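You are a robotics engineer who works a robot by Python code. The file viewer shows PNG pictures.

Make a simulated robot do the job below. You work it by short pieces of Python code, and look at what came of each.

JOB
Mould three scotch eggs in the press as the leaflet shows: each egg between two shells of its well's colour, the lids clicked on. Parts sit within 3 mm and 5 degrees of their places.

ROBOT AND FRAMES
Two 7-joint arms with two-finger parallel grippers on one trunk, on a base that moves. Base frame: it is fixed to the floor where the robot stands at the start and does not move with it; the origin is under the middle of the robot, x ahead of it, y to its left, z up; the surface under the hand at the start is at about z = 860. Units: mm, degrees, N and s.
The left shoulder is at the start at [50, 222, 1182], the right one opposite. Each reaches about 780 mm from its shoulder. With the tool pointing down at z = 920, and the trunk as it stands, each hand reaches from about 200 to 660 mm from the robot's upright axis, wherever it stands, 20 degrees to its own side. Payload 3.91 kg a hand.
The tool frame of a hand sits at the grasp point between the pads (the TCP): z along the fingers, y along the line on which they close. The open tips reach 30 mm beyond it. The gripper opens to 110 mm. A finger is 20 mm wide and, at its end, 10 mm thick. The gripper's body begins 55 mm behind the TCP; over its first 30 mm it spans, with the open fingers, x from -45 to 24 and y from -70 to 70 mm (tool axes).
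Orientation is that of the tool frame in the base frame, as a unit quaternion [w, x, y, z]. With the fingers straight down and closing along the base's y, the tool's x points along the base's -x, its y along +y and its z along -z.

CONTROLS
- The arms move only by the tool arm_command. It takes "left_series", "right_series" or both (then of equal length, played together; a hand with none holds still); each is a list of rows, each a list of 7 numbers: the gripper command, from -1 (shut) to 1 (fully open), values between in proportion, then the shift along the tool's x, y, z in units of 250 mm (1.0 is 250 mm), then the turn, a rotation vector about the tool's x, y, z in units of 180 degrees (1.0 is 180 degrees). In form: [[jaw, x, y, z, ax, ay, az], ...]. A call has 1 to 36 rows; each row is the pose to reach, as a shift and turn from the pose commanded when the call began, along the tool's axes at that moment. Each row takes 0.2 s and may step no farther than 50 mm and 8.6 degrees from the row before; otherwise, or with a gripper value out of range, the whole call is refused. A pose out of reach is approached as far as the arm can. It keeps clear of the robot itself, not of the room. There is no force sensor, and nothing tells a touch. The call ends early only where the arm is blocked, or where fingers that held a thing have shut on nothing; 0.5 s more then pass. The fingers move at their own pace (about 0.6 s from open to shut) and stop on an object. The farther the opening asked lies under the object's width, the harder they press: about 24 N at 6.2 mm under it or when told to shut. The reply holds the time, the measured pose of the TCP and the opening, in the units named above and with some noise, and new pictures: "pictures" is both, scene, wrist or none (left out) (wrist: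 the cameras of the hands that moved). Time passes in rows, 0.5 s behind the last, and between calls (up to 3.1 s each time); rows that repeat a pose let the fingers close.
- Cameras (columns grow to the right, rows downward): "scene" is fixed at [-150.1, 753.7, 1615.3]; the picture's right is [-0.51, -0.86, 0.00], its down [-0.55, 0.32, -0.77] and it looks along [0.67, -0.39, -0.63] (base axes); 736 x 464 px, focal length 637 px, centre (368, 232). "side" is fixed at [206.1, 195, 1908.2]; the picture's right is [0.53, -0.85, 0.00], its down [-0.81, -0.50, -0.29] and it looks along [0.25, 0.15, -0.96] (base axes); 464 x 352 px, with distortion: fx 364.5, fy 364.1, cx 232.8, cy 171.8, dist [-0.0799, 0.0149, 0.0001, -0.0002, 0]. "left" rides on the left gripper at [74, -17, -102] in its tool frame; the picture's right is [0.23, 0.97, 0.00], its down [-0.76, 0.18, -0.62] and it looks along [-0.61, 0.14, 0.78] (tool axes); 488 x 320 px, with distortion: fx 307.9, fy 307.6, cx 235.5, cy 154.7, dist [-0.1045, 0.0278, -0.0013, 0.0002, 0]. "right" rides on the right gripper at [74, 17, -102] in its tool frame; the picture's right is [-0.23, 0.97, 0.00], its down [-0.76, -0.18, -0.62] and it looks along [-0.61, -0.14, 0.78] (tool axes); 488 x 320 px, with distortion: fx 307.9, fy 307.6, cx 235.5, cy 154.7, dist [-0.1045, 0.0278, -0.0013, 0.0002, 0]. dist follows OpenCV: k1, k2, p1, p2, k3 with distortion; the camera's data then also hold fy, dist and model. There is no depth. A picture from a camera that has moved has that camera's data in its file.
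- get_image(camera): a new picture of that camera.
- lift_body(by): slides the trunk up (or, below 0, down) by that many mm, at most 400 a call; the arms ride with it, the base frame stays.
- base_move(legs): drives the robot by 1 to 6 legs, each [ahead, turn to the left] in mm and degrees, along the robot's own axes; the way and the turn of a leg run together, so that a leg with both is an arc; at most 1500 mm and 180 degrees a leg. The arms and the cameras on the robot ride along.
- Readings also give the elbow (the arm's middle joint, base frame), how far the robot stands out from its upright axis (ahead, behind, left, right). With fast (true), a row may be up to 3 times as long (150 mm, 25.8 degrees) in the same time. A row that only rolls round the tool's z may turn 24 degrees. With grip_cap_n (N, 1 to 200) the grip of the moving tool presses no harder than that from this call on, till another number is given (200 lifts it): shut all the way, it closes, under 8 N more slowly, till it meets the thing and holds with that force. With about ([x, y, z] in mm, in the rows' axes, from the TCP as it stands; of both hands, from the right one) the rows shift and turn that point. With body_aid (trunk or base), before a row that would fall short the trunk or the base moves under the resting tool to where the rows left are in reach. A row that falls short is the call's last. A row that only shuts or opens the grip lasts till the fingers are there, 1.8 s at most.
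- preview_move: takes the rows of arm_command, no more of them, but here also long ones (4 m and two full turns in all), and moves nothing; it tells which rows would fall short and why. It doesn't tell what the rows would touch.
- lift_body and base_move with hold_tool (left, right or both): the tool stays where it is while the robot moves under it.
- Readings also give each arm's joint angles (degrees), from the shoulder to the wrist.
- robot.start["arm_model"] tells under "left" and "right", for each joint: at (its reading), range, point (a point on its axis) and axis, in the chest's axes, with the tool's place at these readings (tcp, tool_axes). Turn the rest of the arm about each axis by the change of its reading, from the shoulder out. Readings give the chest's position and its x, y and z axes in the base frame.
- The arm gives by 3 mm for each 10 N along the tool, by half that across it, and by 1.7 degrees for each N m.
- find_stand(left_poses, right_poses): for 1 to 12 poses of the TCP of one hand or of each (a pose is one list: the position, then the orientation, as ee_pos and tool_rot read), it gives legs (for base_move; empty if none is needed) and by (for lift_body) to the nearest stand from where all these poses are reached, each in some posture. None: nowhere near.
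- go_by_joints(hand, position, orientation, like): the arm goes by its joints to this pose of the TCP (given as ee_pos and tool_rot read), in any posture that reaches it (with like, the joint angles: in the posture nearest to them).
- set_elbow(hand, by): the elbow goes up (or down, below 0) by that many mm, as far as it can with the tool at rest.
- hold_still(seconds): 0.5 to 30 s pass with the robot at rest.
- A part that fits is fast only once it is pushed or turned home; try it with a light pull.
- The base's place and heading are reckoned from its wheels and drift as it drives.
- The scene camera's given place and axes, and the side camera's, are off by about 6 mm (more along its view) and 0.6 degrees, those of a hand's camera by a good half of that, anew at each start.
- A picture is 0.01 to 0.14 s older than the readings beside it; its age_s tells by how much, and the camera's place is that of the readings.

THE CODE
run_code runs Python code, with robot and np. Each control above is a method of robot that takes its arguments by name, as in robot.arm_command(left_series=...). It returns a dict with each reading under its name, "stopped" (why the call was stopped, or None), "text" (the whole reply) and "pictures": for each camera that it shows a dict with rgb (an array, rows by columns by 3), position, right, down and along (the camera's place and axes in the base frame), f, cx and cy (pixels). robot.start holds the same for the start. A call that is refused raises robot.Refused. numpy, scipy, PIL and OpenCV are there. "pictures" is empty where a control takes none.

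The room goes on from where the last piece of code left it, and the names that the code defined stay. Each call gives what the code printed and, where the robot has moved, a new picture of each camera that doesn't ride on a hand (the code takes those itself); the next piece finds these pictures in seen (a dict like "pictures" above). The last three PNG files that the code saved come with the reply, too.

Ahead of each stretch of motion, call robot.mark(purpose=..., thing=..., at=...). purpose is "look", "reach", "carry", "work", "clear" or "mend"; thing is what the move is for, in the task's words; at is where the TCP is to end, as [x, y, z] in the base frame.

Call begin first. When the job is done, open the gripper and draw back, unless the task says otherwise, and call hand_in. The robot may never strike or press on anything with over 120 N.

Request:
begin()

```text
The code runs in /workdir/runs/start0.
time: 0.0
left_ee_pos: [242.5, 322.9, 1179.4]
left_tool_rot: [0.0, 0.0, 1.0, 0.0]
left_opening: 110.1
left_joint angles: [25.1, 119.5, 6.2, 129.3, -47.9, 96.4, -143.4]
left_elbow: [5.9, 480.9, 1327.1]
right_ee_pos: [404.2, 1.3, 1174.2]
right_tool_rot: [0.001, 0.0, 1.0, 0.0]
right_opening: 109.8
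right_joint angles: [104.2, 10.8, -72.8, 85.8, -76.7, 110.3, -100.5]
right_elbow: [331.6, -258.7, 1262.1]
trunk travel left (down, up): [-424.0, 59.0]
robot x, y, heading: [1.7, 0.7, -0.0]
stands out: [449.0, 293.0, 555.0, 323.0]
chest position: [-0.1, -0.1, 1181.1]
chest axes: [[1.0, 0.0, 0.0], [0.0, 1.0, 0.0], [0.0, 0.0, 1.0]]
at 0 s; pictures: scene, side
```

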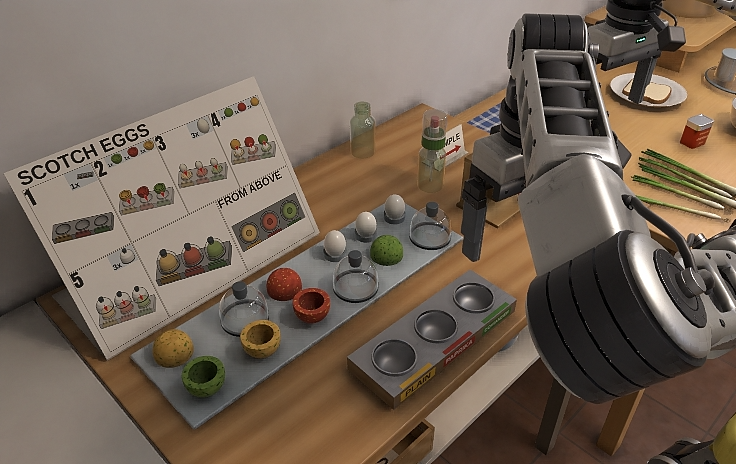

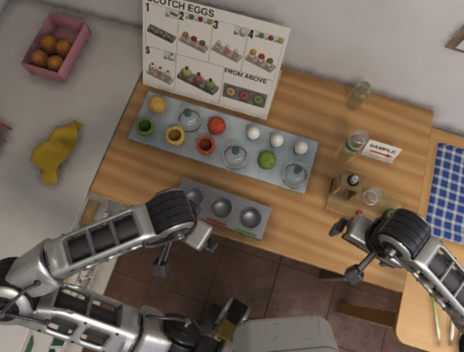

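```python
from PIL import Image
import cv2
print(robot.start.keys())
for k,v in robot.start.items():
    if k not in ('pictures',): print(k, v)
for c in ['scene','side','left','right']:
    r=robot.get_image(camera=c)
    p=r['pictures'][c]
    print(c,{k:v for k,v in p.items() if k!='rgb'})
    globals()['P_'+c]=p
def crop(p,box,s,name):
    im=Image.fromarray(p['rgb'] if isinstance(p,dict) else p).crop(box)
    im=im.resize((int(im.width*s),int(im.height*s)),Image.BICUBIC); im.save(name)
crop(P_scene,(0,60,330,370),4,'a.png')
crop(P_scene,(120,170,540,440),3.5,'b.png')
crop(P_side,(110,0,420,260),4.5,'c.png')
```

```text
dict_keys(['stopped', 'text', 'time', 'left_ee_pos', 'left_tool_rot', 'left_opening', 'left_joint angles', 'left_elbow', 'right_ee_pos', 'right_tool_rot', 'right_opening', 'right_joint angles', 'right_elbow', 'trunk travel left (down, up)', 'robot x, y, heading', 'stands out', 'chest position', 'chest axes', 'pictures', 'arm_model'])
stopped None
text time: 0.0
left_ee_pos: [242.5, 322.9, 1179.4]
left_tool_rot: [0.0, 0.0, 1.0, 0.0]
left_opening: 110.1
left_joint angles: [25.1, 119.5, 6.2, 129.3, -47.9, 96.4, -143.4]
left_elbow: [5.9, 480.9, 1327.1]
right_ee_pos: [404.2, 1.3, 1174.2]
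right_tool_rot: [0.001, 0.0, 1.0, 0.0]
right_opening: 109.8
right_joint angles: [104.2, 10.8, -72.8, 85.8, -76.7, 110.3, -100.5]
right_elbow: [331.6, -258.7, 1262.1]
trunk travel left (down, up): [-424.0, 59.0]
robot x, y, heading: [1.7, 0.7, -0.0]
stands out: [449.0, 293.0, 555.0, 323.0]
chest position: [-0.1, -0.1, 1181.1]
chest axes: [[1.0, 0.0, 0.0], [0.0, 1.0, 0.0], [0.0, 0.0, 1.0]]
time 0.0
left_ee_pos [242.5, 322.9, 1179.4]
left_tool_rot [0.0, 0.0, 1.0, 0.0]
left_opening 110.1
left_joint angles [25.1, 119.5, 6.2, 129.3, -47.9, 96.4, -143.4]
left_elbow [5.9, 480.9, 1327.1]
right_ee_pos [404.2, 1.3, 1174.2]
right_tool_rot [0.001, 0.0, 1.0, 0.0]
right_opening 109.8
right_joint angles [104.2, 10.8, -72.8, 85.8, -76.7, 110.3, -100.5]
right_elbow [331.6, -258.7, 1262.1]
trunk travel left (down, up) [-424.0, 59.0]
robot x, y, heading [1.7, 0.7, -0.0]
stands out [449.0, 293.0, 555.0, 323.0]
chest position [-0.1, -0.1, 1181.1]
chest axes [[1.0, 0.0, 0.0], [0.0, 1.0, 0.0], [0.0, 0.0, 1.0]]
arm_model {'left': {'at': [25.14, 119.5, 6.19, 129.26, -47.91, 96.36, -143.43], 'range': [[-66.0, 170.0], [-23.0, 147.0], [-147.0, 147.0], [2.0, 144.0], [-164.0, 164.0], [-115.0, 115.0], [-172.0, 172.0]], 'point': [[50.0, 157.8, 0.0], [50.0, 222.2, 0.0], [31.3, 299.9, 39.8], [4.9, 480.2, 142.8], [86.2, 438.5, 166.3], [242.5, 322.5, 188.0], [242.5, 322.5, 133.0]], 'axis': [[0.0, -1.0, 0.0], [0.9053, 0.0, 0.4249], [0.2092, -0.8704, -0.4457], [0.4653, 0.4895, -0.7375], [-0.7983, 0.592, -0.1107], [0.5956, 0.8033, 0.0], [0.0, 0.0, 1.0]], 'slides': [False, False, False, False, False, False, False], 'tcp': [242.5, 322.5, -2.0], 'tool_axes': [[-1.0, -0.0002, 0.0], [-0.0002, 1.0, 0.0], [0.0, 0.0, -1.0]]}, 'right': {'at': [104.19, 10.78, -72.85, 85.76, -76.7, 110.27, -100.49], 'range': [[-66.0, 170.0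], [-23.0, 147.0], [-147.0, 147.0], [2.0, 144.0], [-164.0, 164.0], [-115.0, 115.0], [-172.0, 172.0]], 'point': [[50.0, -157.8, 0.0], [50.0, -222.2, 0.0], [135.0, -238.9, 21.5], [335.4, -259.1, 78.3], [370.1, -179.2, 114.5], [403.6, 1.4, 182.4], [403.6, 1.4, 127.4]], 'axis': [[0.0, -1.0, 0.0], [0.2452, 0.0, -0.9695], [0.9524, -0.187, 0.2408], [-0.2877, -0.2897, 0.9128], [0.1711, 0.9223, 0.3467], [-0.9832, 0.1824, -0.0001], [0.0001, 0.0002, -1.0]], 'slides': [False, False, False, False, False, False, False], 'tcp': [403.6, 1.4, -7.6], 'tool_axes': [[-1.0, 0.0005, -0.0001], [0.0005, 1.0, 0.0002], [0.0001, 0.0002, -1.0]]}}
scene {'position': array([-150.1,  753.7, 1615.3]), 'right': array([-0.5058, -0.8627,  0.    ]), 'down': array([-0.5458,  0.32  , -0.7744]), 'along': array([ 0.668 , -0.3917, -0.6327]), 'f': 637.4, 'cx': 368.0, 'cy': 232.0, 'age_s': 0.033}
side {'position': array([ 206.1,  195. , 1908.2]), 'right': array([ 0.5268, -0.85  ,  0.    ]), 'down': array([-0.8132, -0.504 , -0.2911]), 'along': array([ 0.2474,  0.1533, -0.9567]), 'f': 364.5, 'cx': 232.8, 'cy': 171.8, 'fy': 364.1, 'dist': array([-0.0799,  0.0149,  0.0001, -0.0002,  0.    ]), 'model': 'radial', 'age_s': 0.024}
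left {'position': array([ 168.5,  304.1, 1279.7]), 'right': array([-2.282e-01,  9.736e-01,  5.000e-04]), 'down': array([0.7616, 0.1781, 0.6231]), 'along': array([ 0.6066,  0.1426, -0.7821]), 'f': 307.9, 'cx': 235.5, 'cy': 154.7, 'fy': 307.6, 'dist': array([-0.1045,  0.0278, -0.0013,  0.0002,  0.    ]), 'model': 'radial', 'age_s': 0.042}
right {'position': array([ 330.3,   20.3, 1278.4]), 'right': array([2.281e-01, 9.736e-01, 6.000e-04]), 'down': array([ 0.7615, -0.1787,  0.623 ]), 'along': array([ 0.6067, -0.1416, -0.7821]), 'f': 307.9, 'cx': 235.5, 'cy': 154.7, 'fy': 307.6, 'dist': array([-0.1045,  0.0278, -0.0013,  0.0002,  0.    ]), 'model': 'radial', 'age_s': 0.019}
at 0 s; pictures: a.png, b.png, c.png
```

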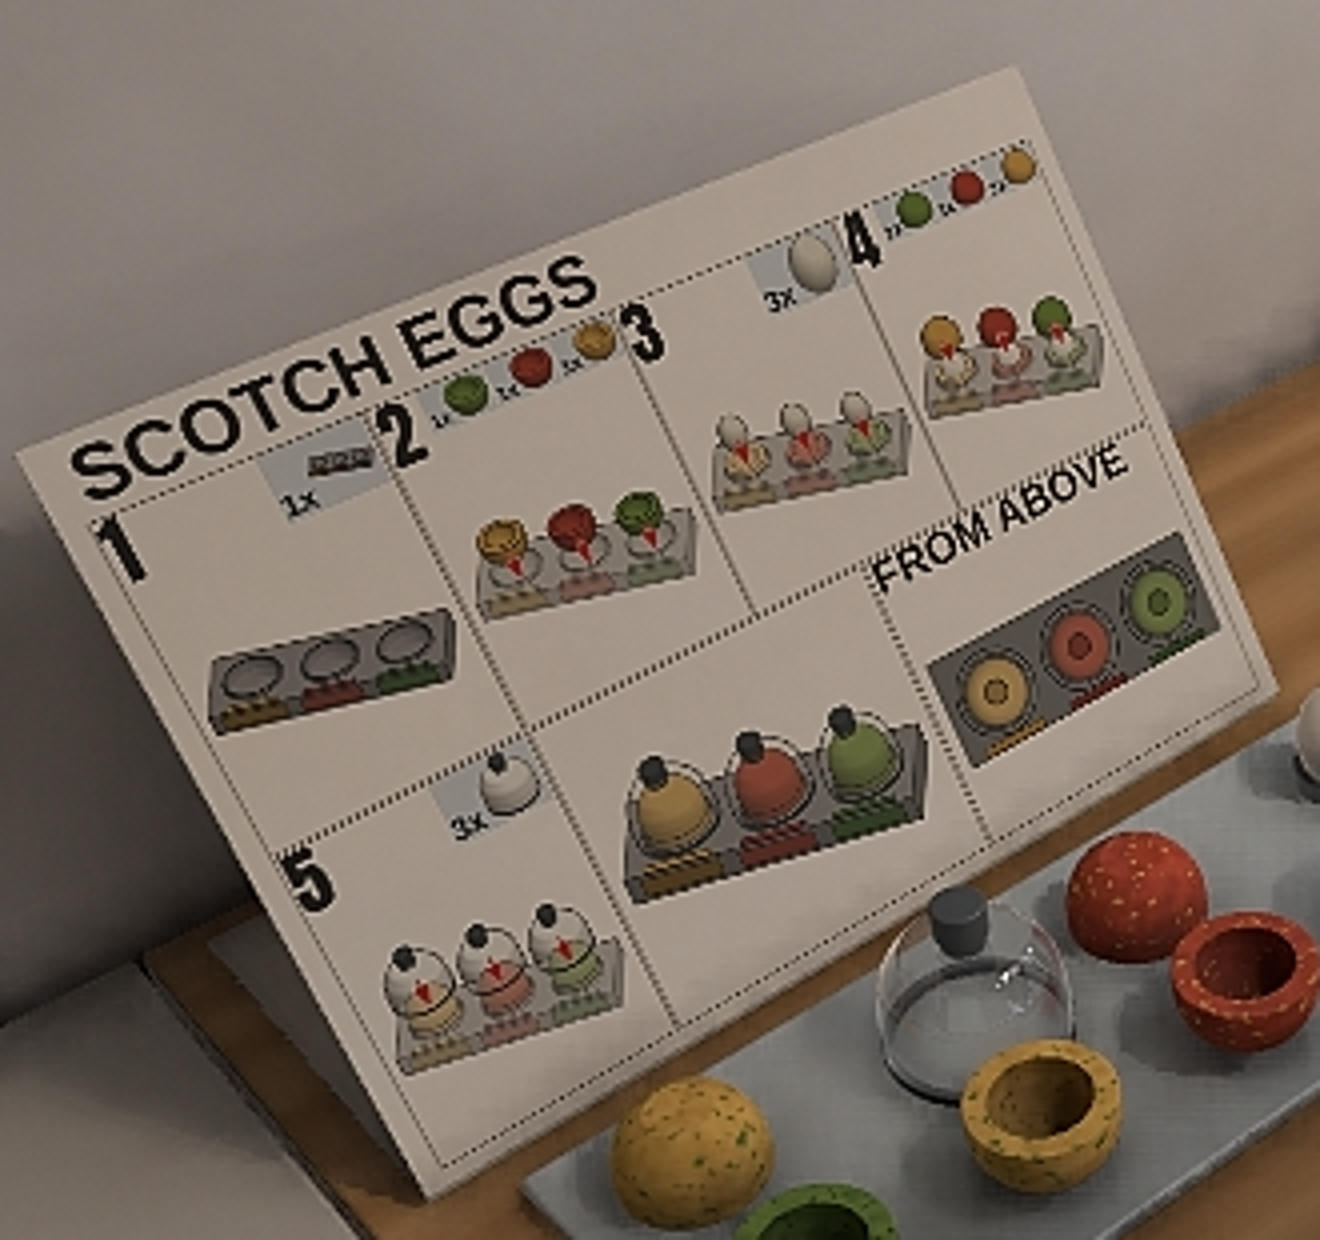

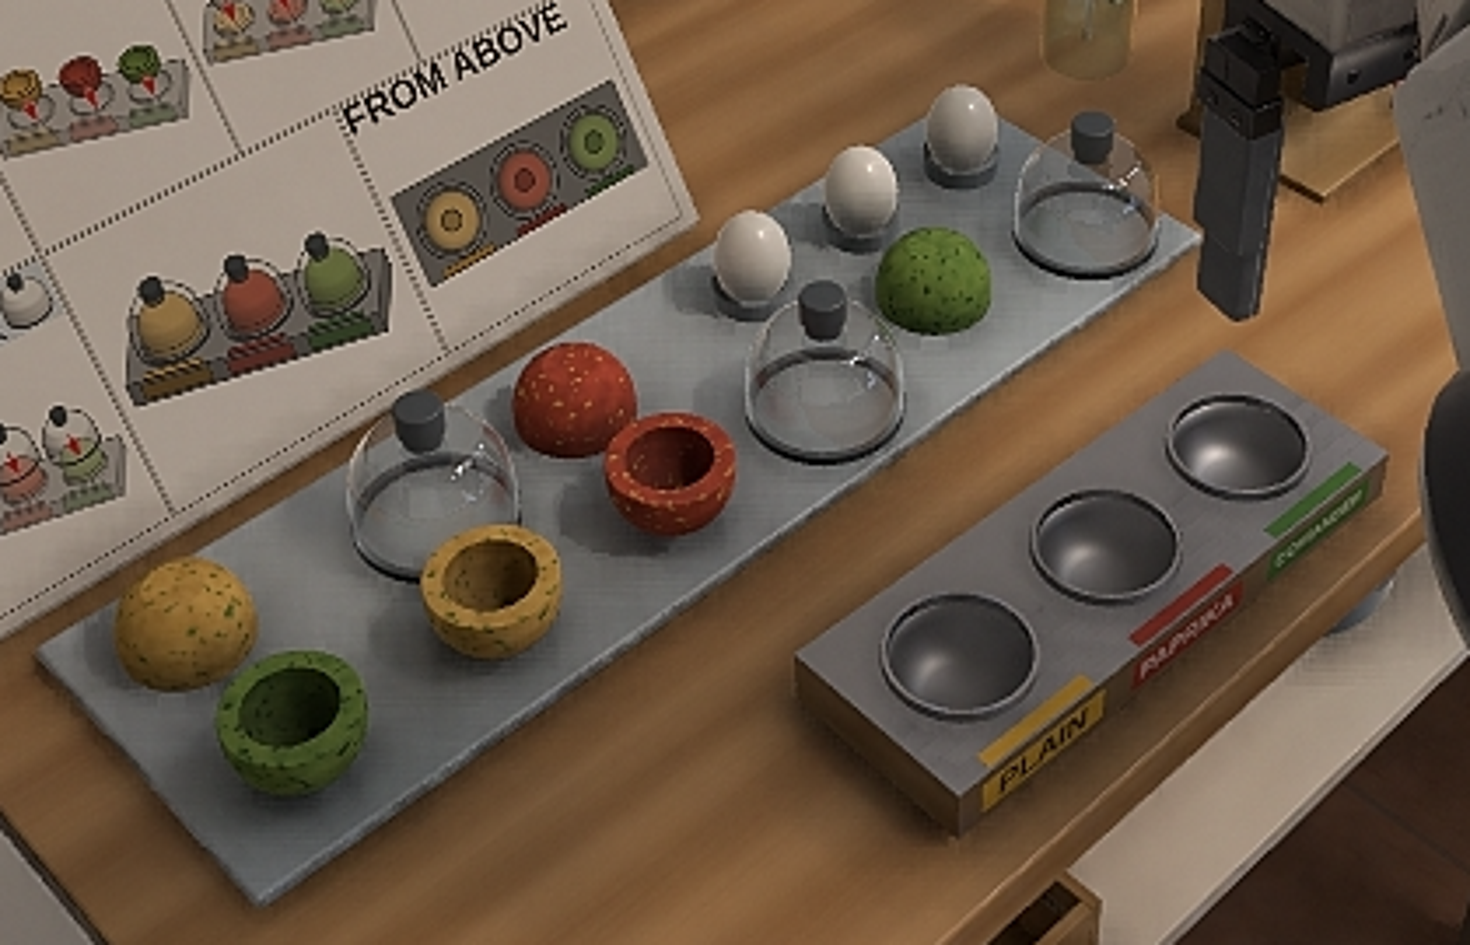

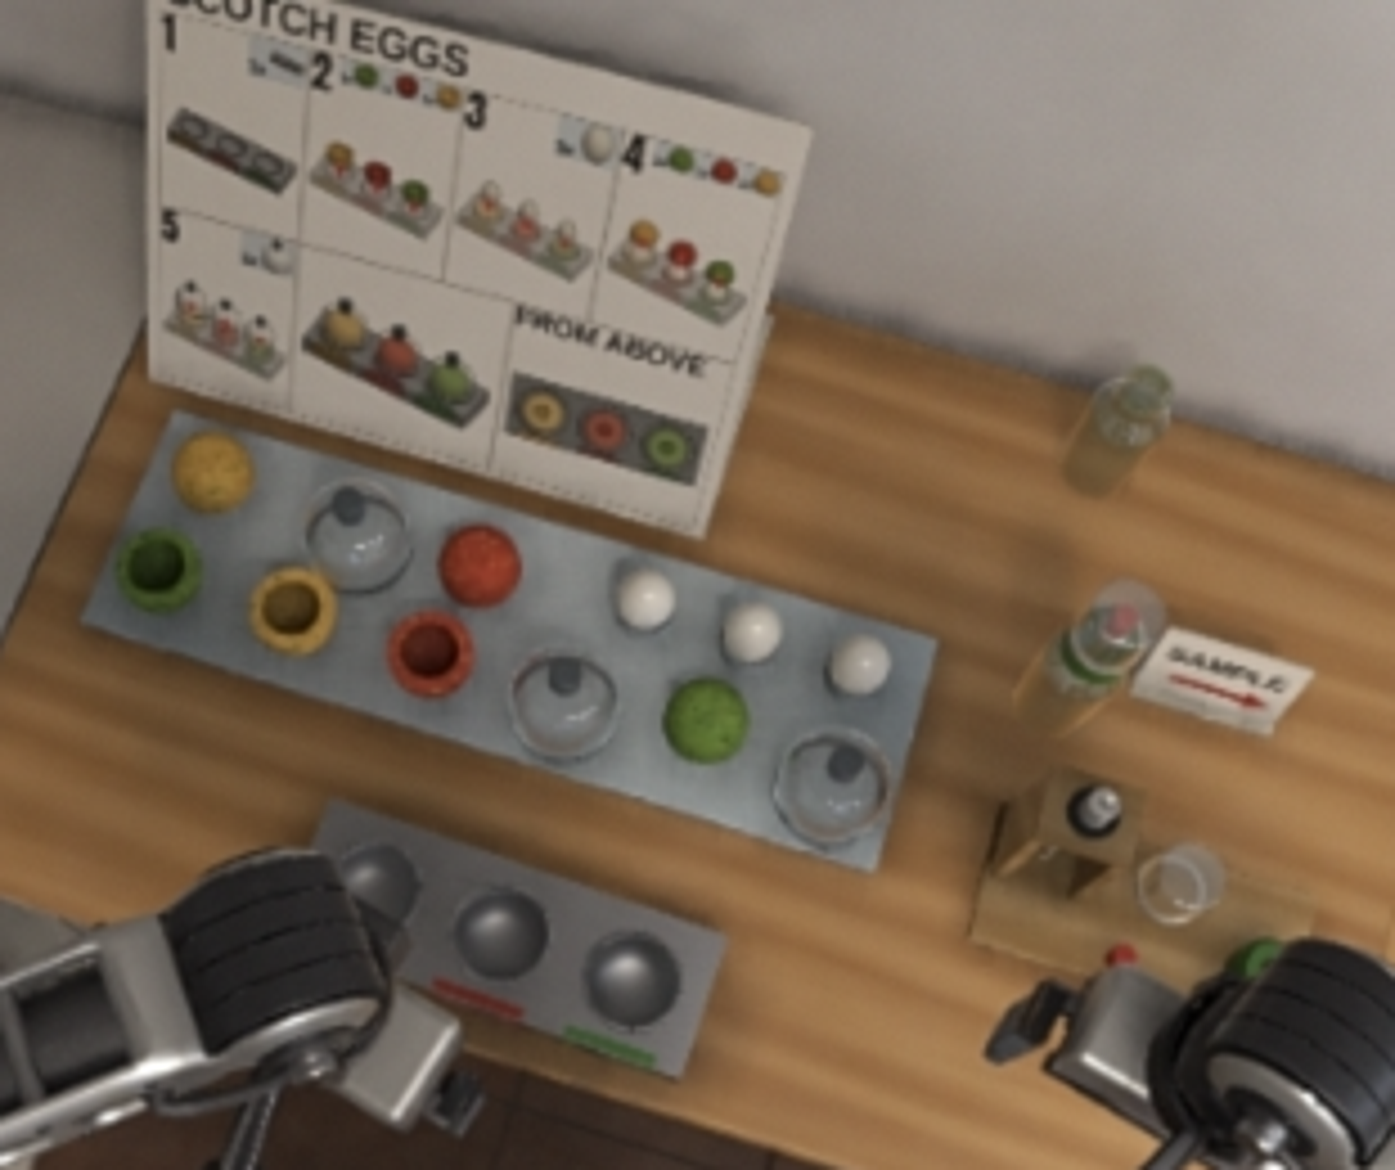

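```python
crop(P_left,(0,0,488,320),3,'a.png')
crop(P_right,(0,0,488,320),3,'b.png')
```

```text
at 0 s; pictures: a.png, b.png
```

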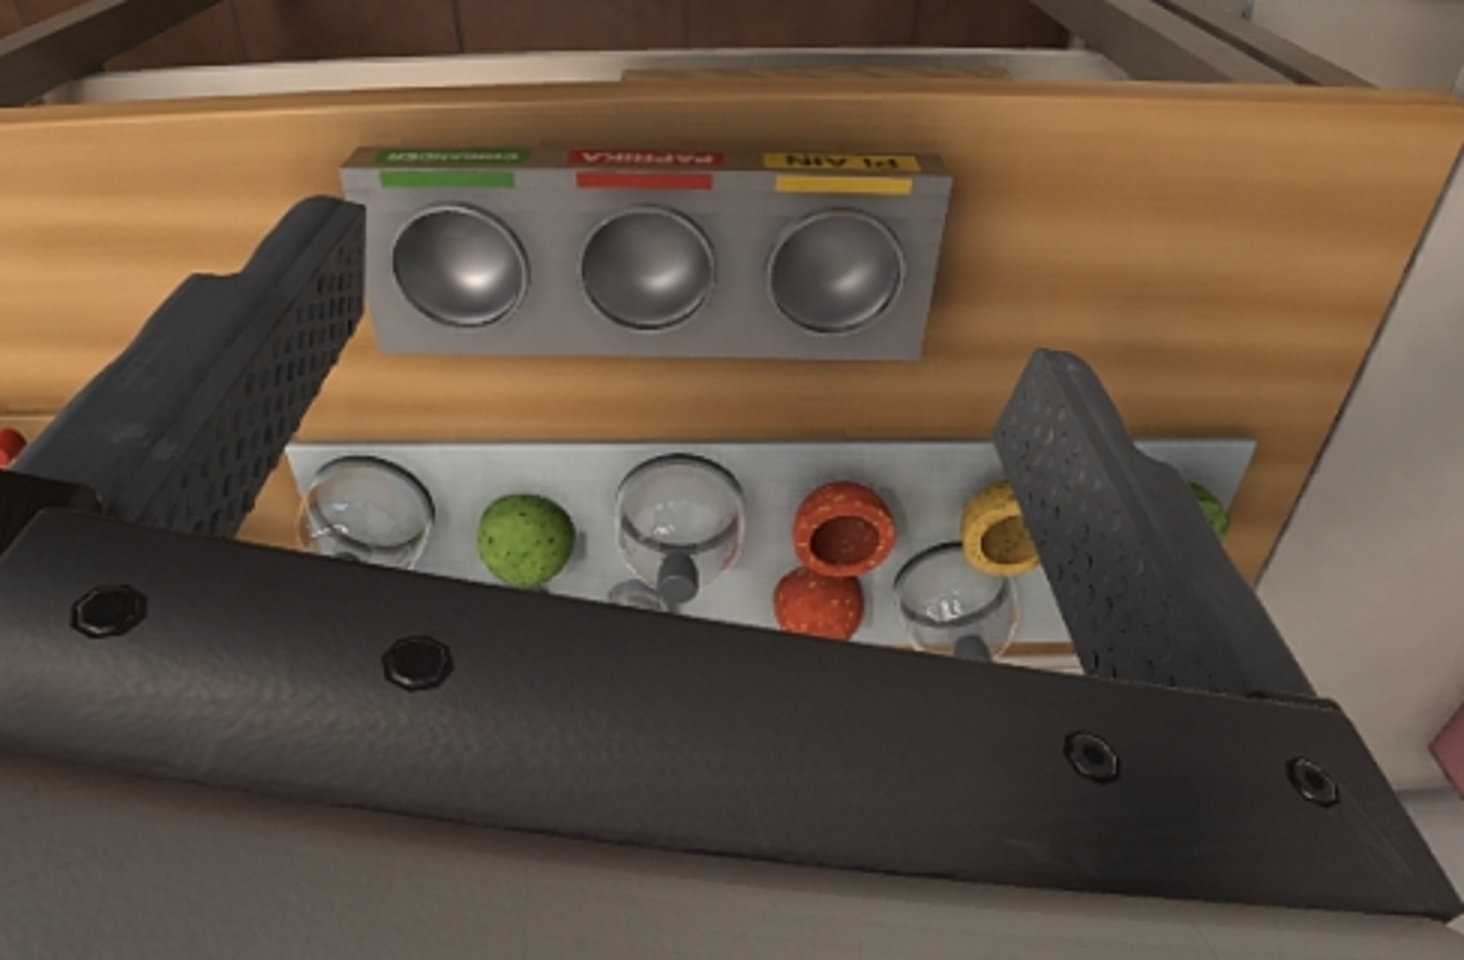

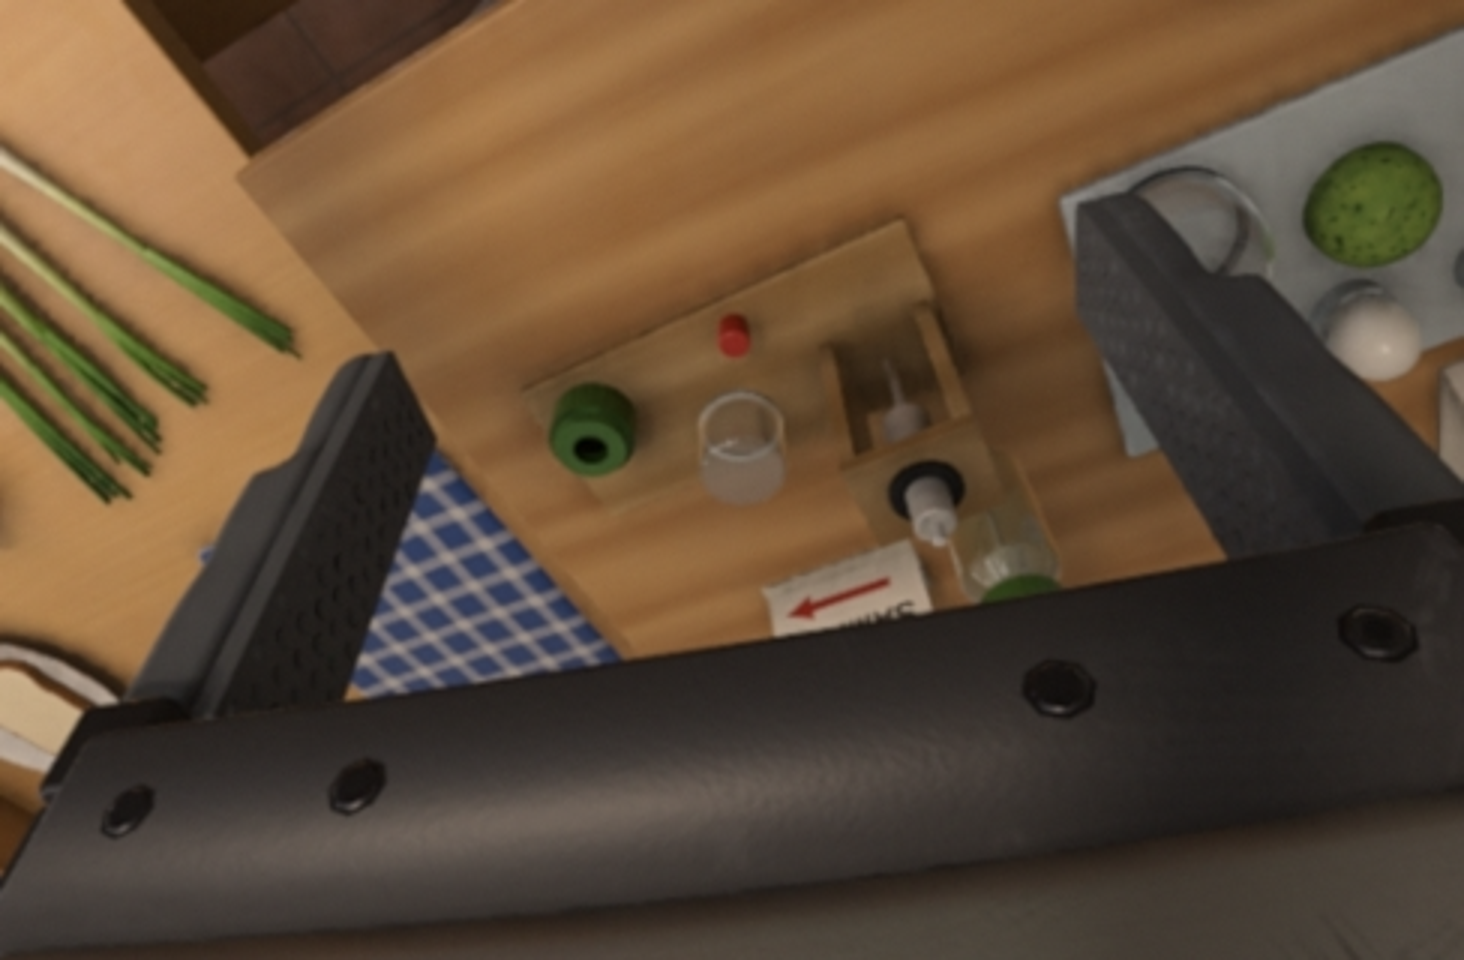

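```python
import time
from scipy.spatial.transform import Rotation as Rot
from scipy.optimize import least_squares
from scipy import ndimage as ndi
from PIL import ImageDraw
def shot(c,n=6):
    acc=[];ps=[]
    for i in range(n):
        r=robot.get_image(camera=c); p=r['pictures'][c]
        acc.append(p['rgb'].astype(float)); ps.append(p)
    q=dict(ps[-1])
    for k in ['position','right','down','along']:
        q[k]=np.mean([p[k] for p in ps],0)
    q['fl']=np.mean(acc,0); q['rgb']=np.clip(q['fl'].round(),0,255).astype(np.uint8)
    q['reply']={k:v for k,v in r.items() if k!='pictures'}
    q['spread']=np.std([p['position'] for p in ps],0)
    return q
t=time.time()
S0={c:shot(c,8) for c in ['scene','side','left','right']}
print(time.time()-t, S0['left']['reply'], S0['left']['spread'], S0['left']['position'])
def gcrop(p,box,s,name,marks=None,step=10,curves=None):
    im=Image.fromarray(p['rgb']).crop(box)
    im=im.resize((int(im.width*s),int(im.height*s)),Image.BICUBIC)
    d=ImageDraw.Draw(im)
    f=lambda u,v:((u+0.5-box[0])*s,(v+0.5-box[1])*s)
    if step:
        for u in range((box[0]//step+1)*step,box[2],step):
            x=f(u,0)[0]; d.line([x,0,x,8],fill=(255,255,0)); d.text((x-8,9),str(u),fill=(255,255,0))
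        for v in range((box[1]//step+1)*step,box[3],step):
            y=f(0,v)[1]; d.line([0,y,8,y],fill=(255,255,0)); d.text((10,y-5),str(v),fill=(255,255,0))
    if marks is not None:
        for u,v in marks:
            x,y=f(u,v); d.line([x-5,y,x+5,y],fill=(0,255,255)); d.line([x,y-5,x,y+5],fill=(0,255,255))
    if curves is not None:
        for cv in curves:
            for u,v in cv:
                x,y=f(u,v); d.rectangle([x-.6,y-.6,x+.6,y+.6],fill=(0,255,255))
    if name: im.save(name)
    return im
gcrop(S0['scene'],(335,260,530,420),7,'a.png')
gcrop(S0['left'],(100,35,330,135),6.5,'b.png')
gcrop(S0['side'],(170,170,290,250),10,'c.png')
```

```text
12.047310829162598 {'stopped': None, 'text': 'taken', 'taken': ''} [0.00000000e+00 5.68434189e-14 0.00000000e+00] [ 168.5  304.1 1279.7]
at 0 s; pictures: a.png, b.png, c.png
```

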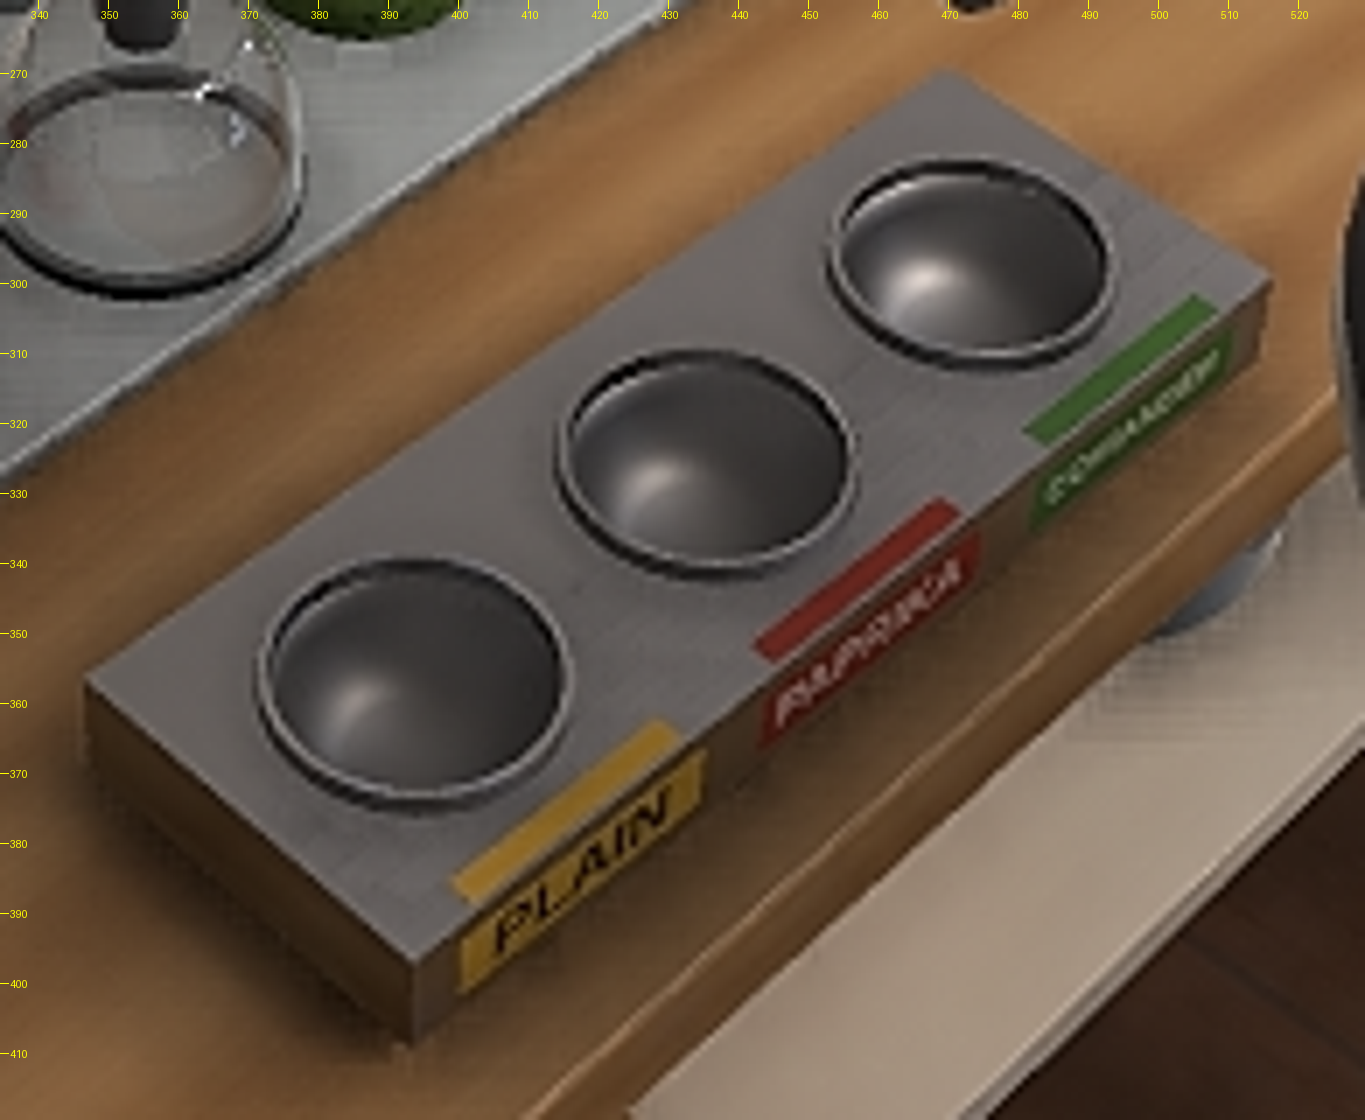

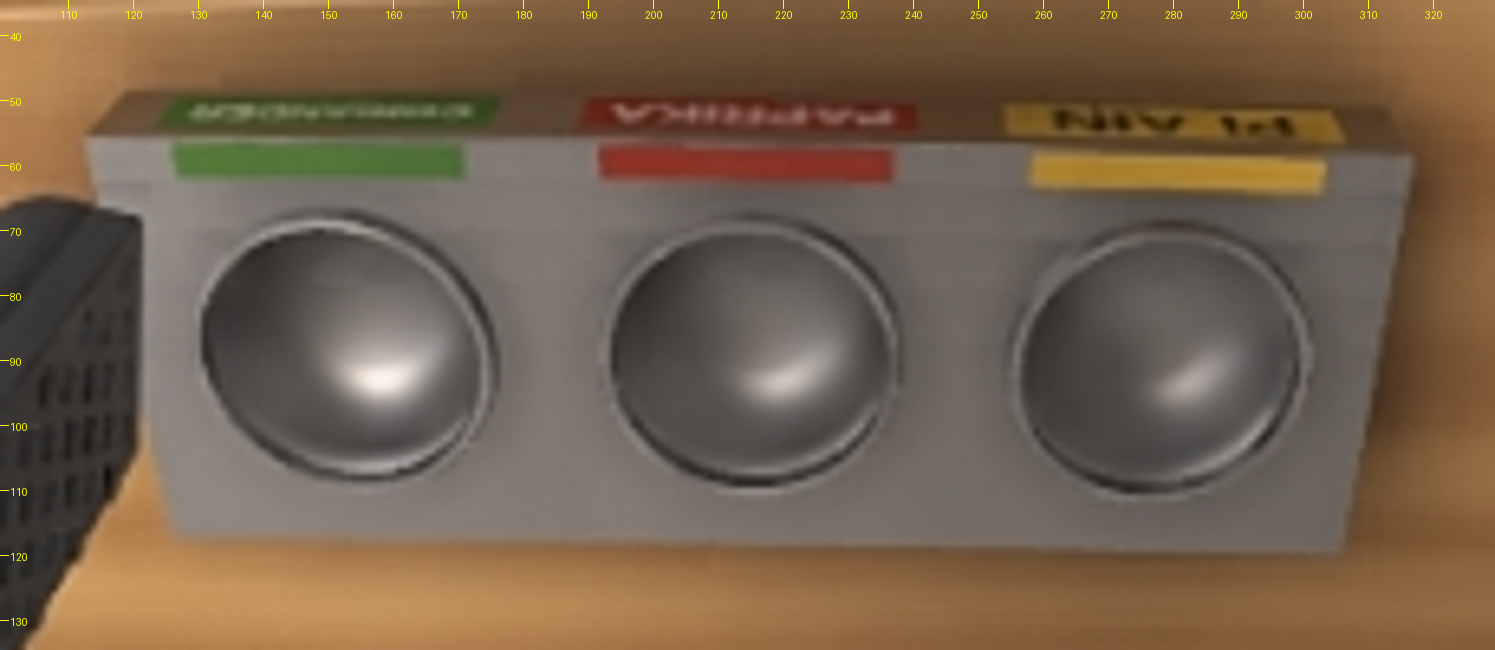

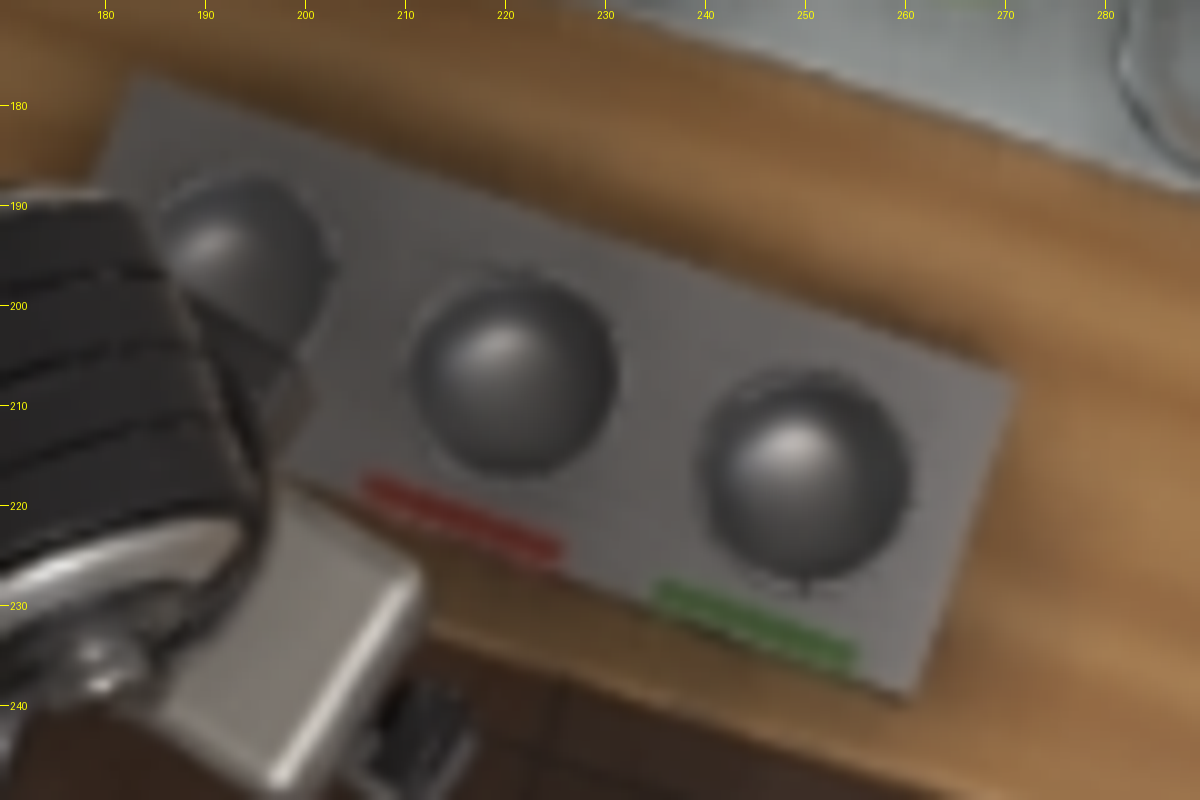

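```python
gcrop(S0['scene'],(125,255,340,435),7,'a.png')
gcrop(S0['scene'],(305,180,475,315),8,'b.png')
gcrop(S0['side'],(120,80,330,200),7,'c.png')
```

```text
at 0 s; pictures: a.png, b.png, c.png
```

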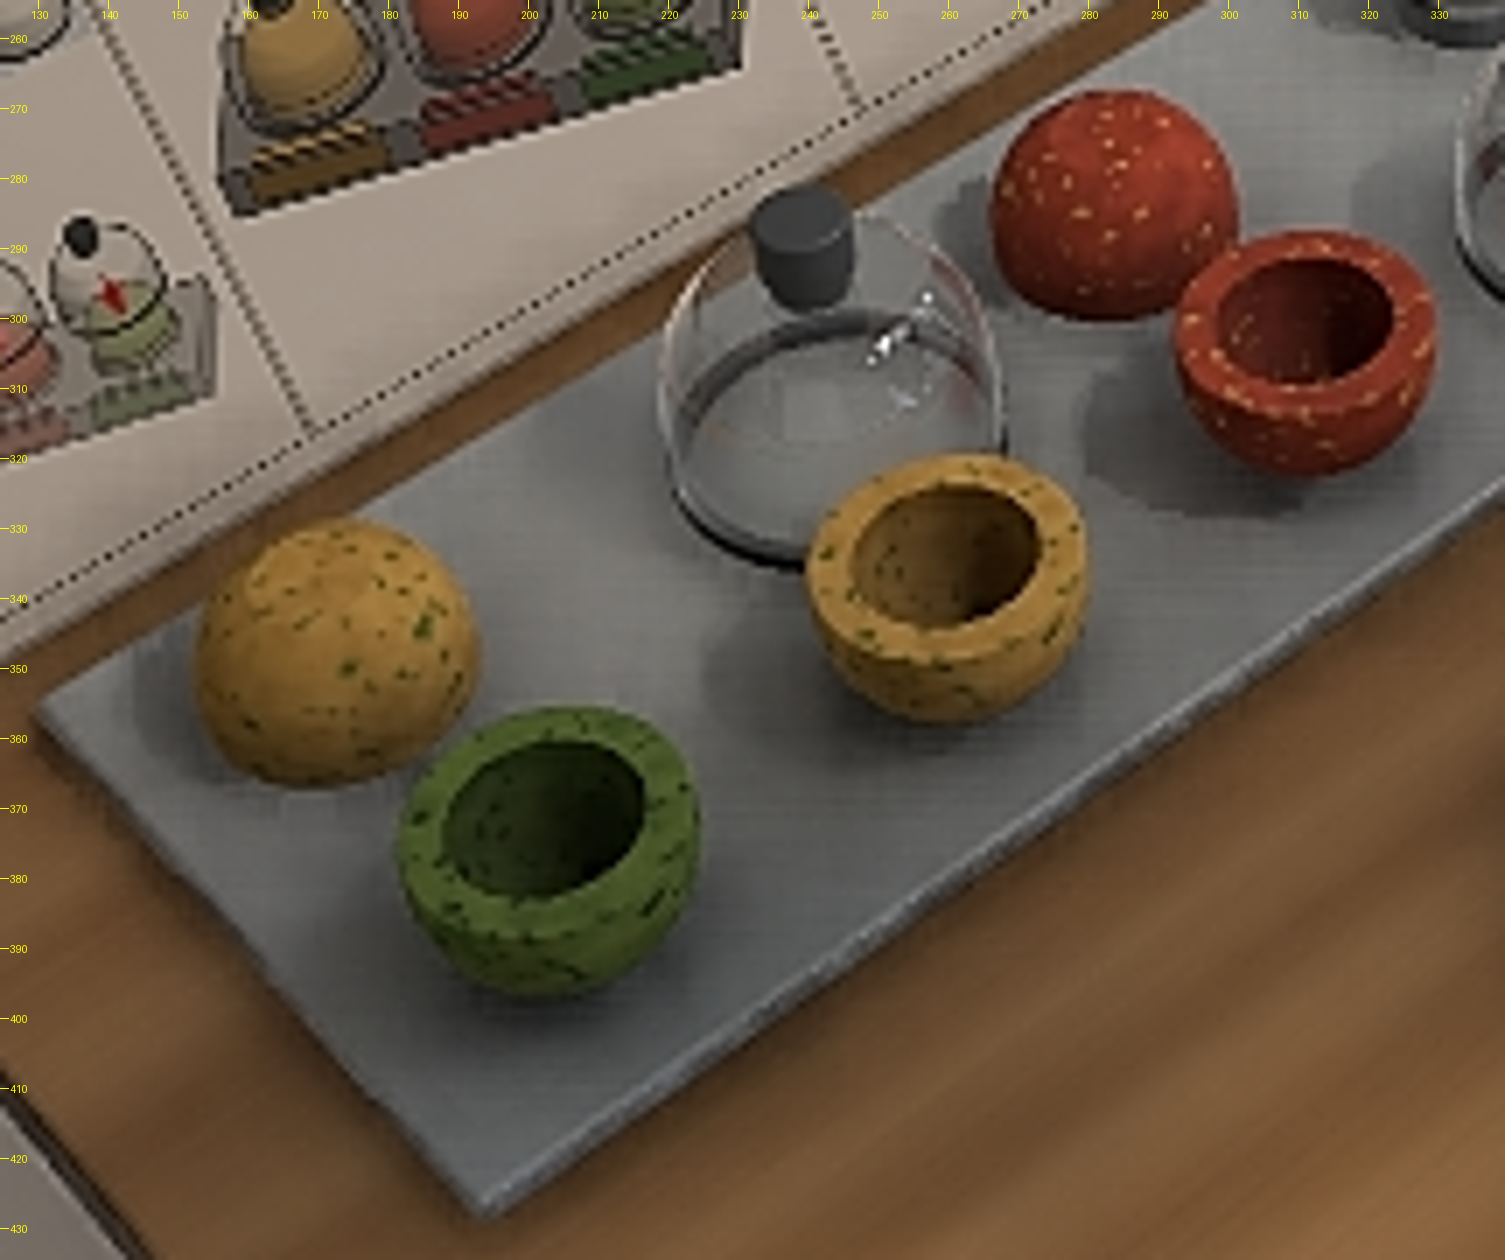

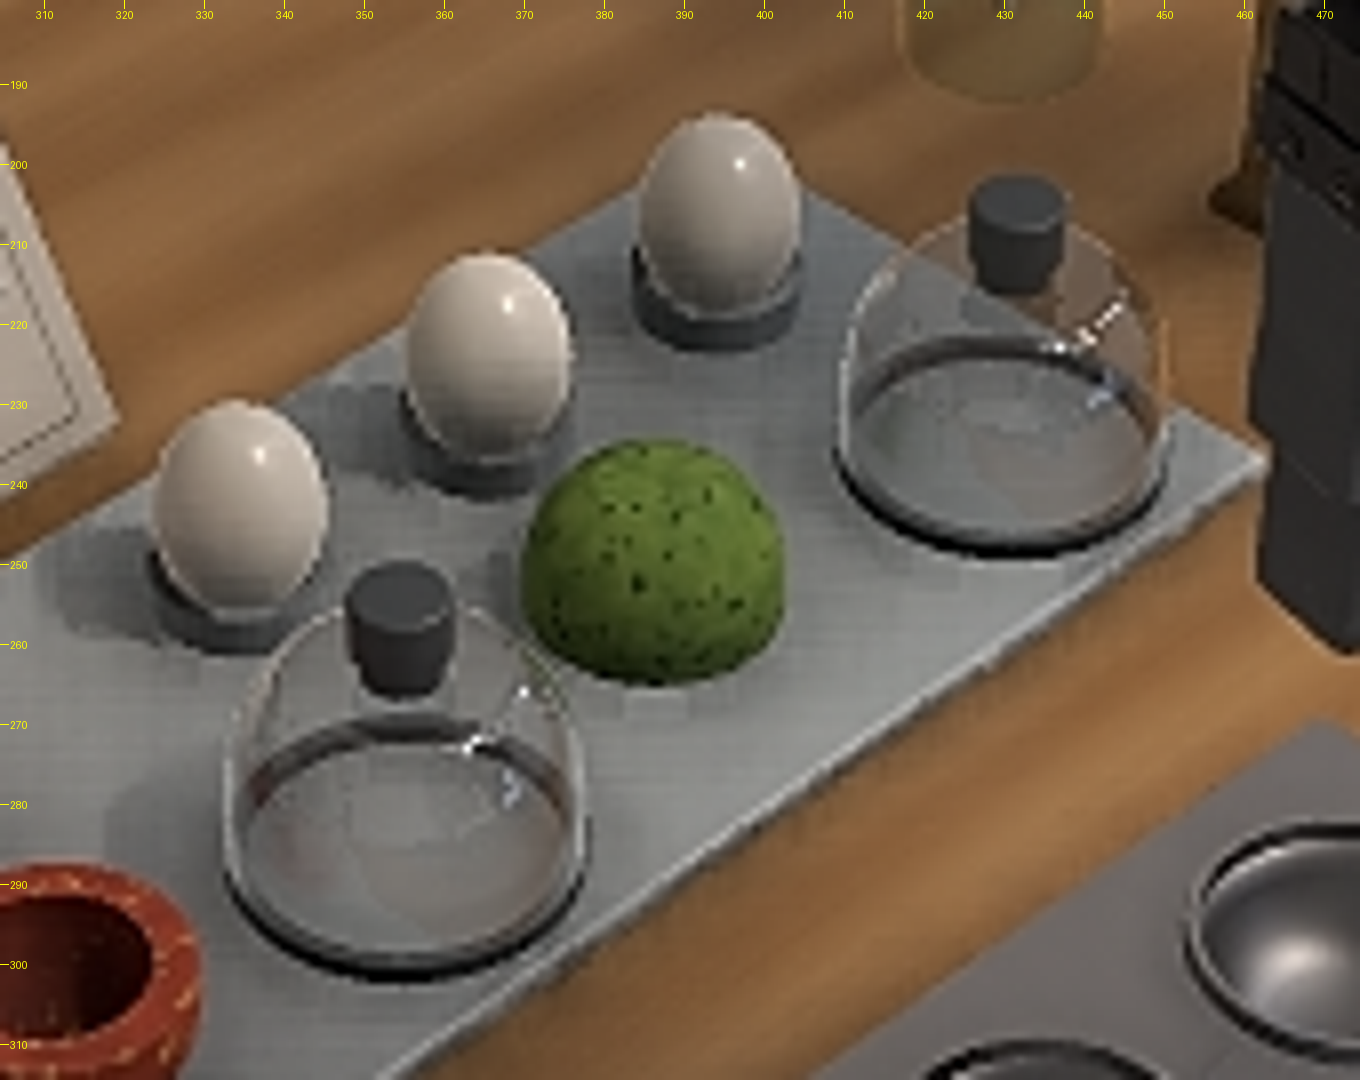

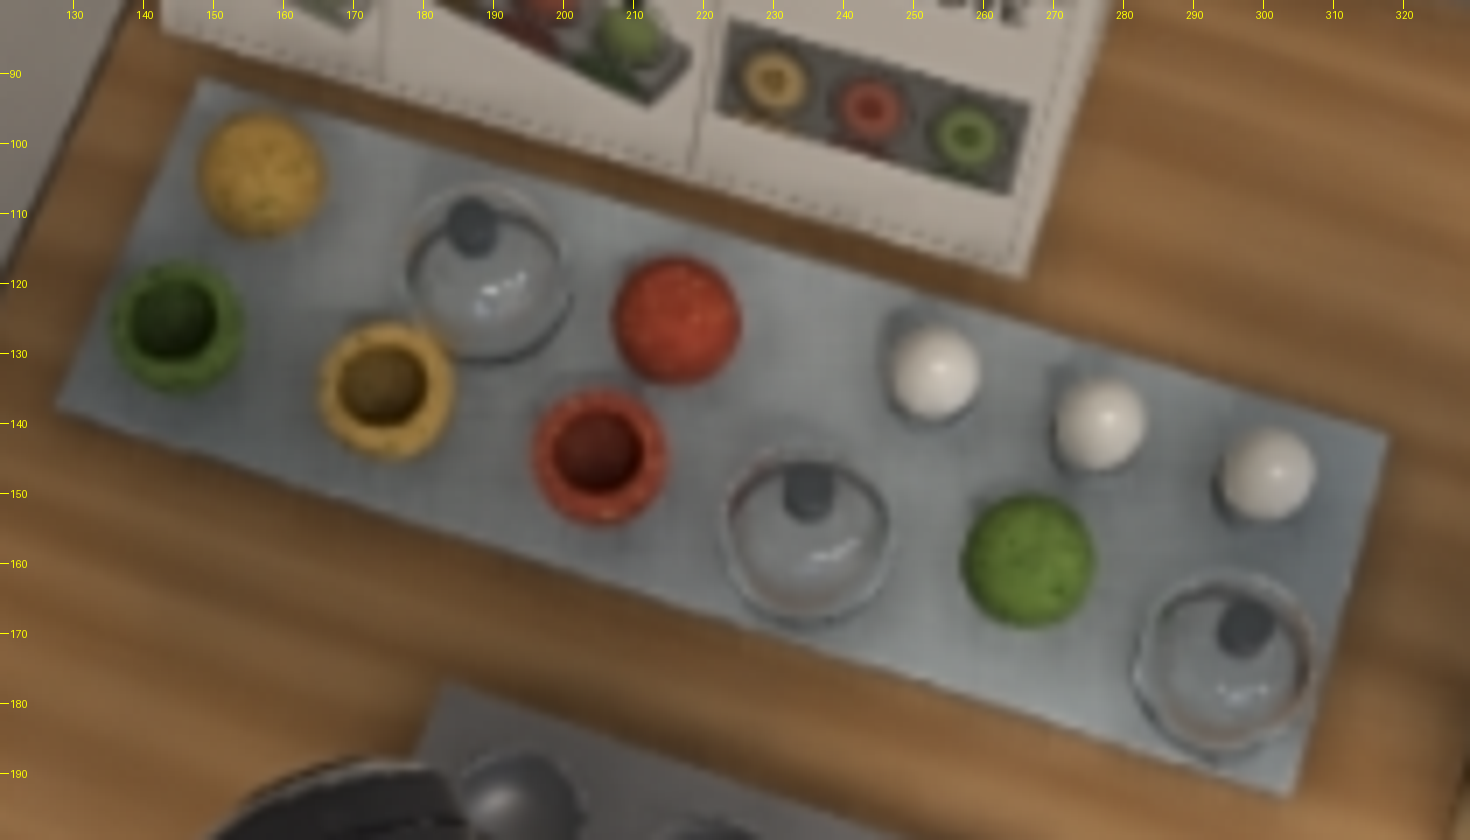

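```python
gcrop(S0['left'],(85,135,265,225),8,'a.png')
gcrop(S0['left'],(250,135,430,235),8,'b.png')
gcrop(S0['right'],(340,0,488,160),7,'c.png')
```

```text
at 0 s; pictures: a.png, b.png, c.png
```

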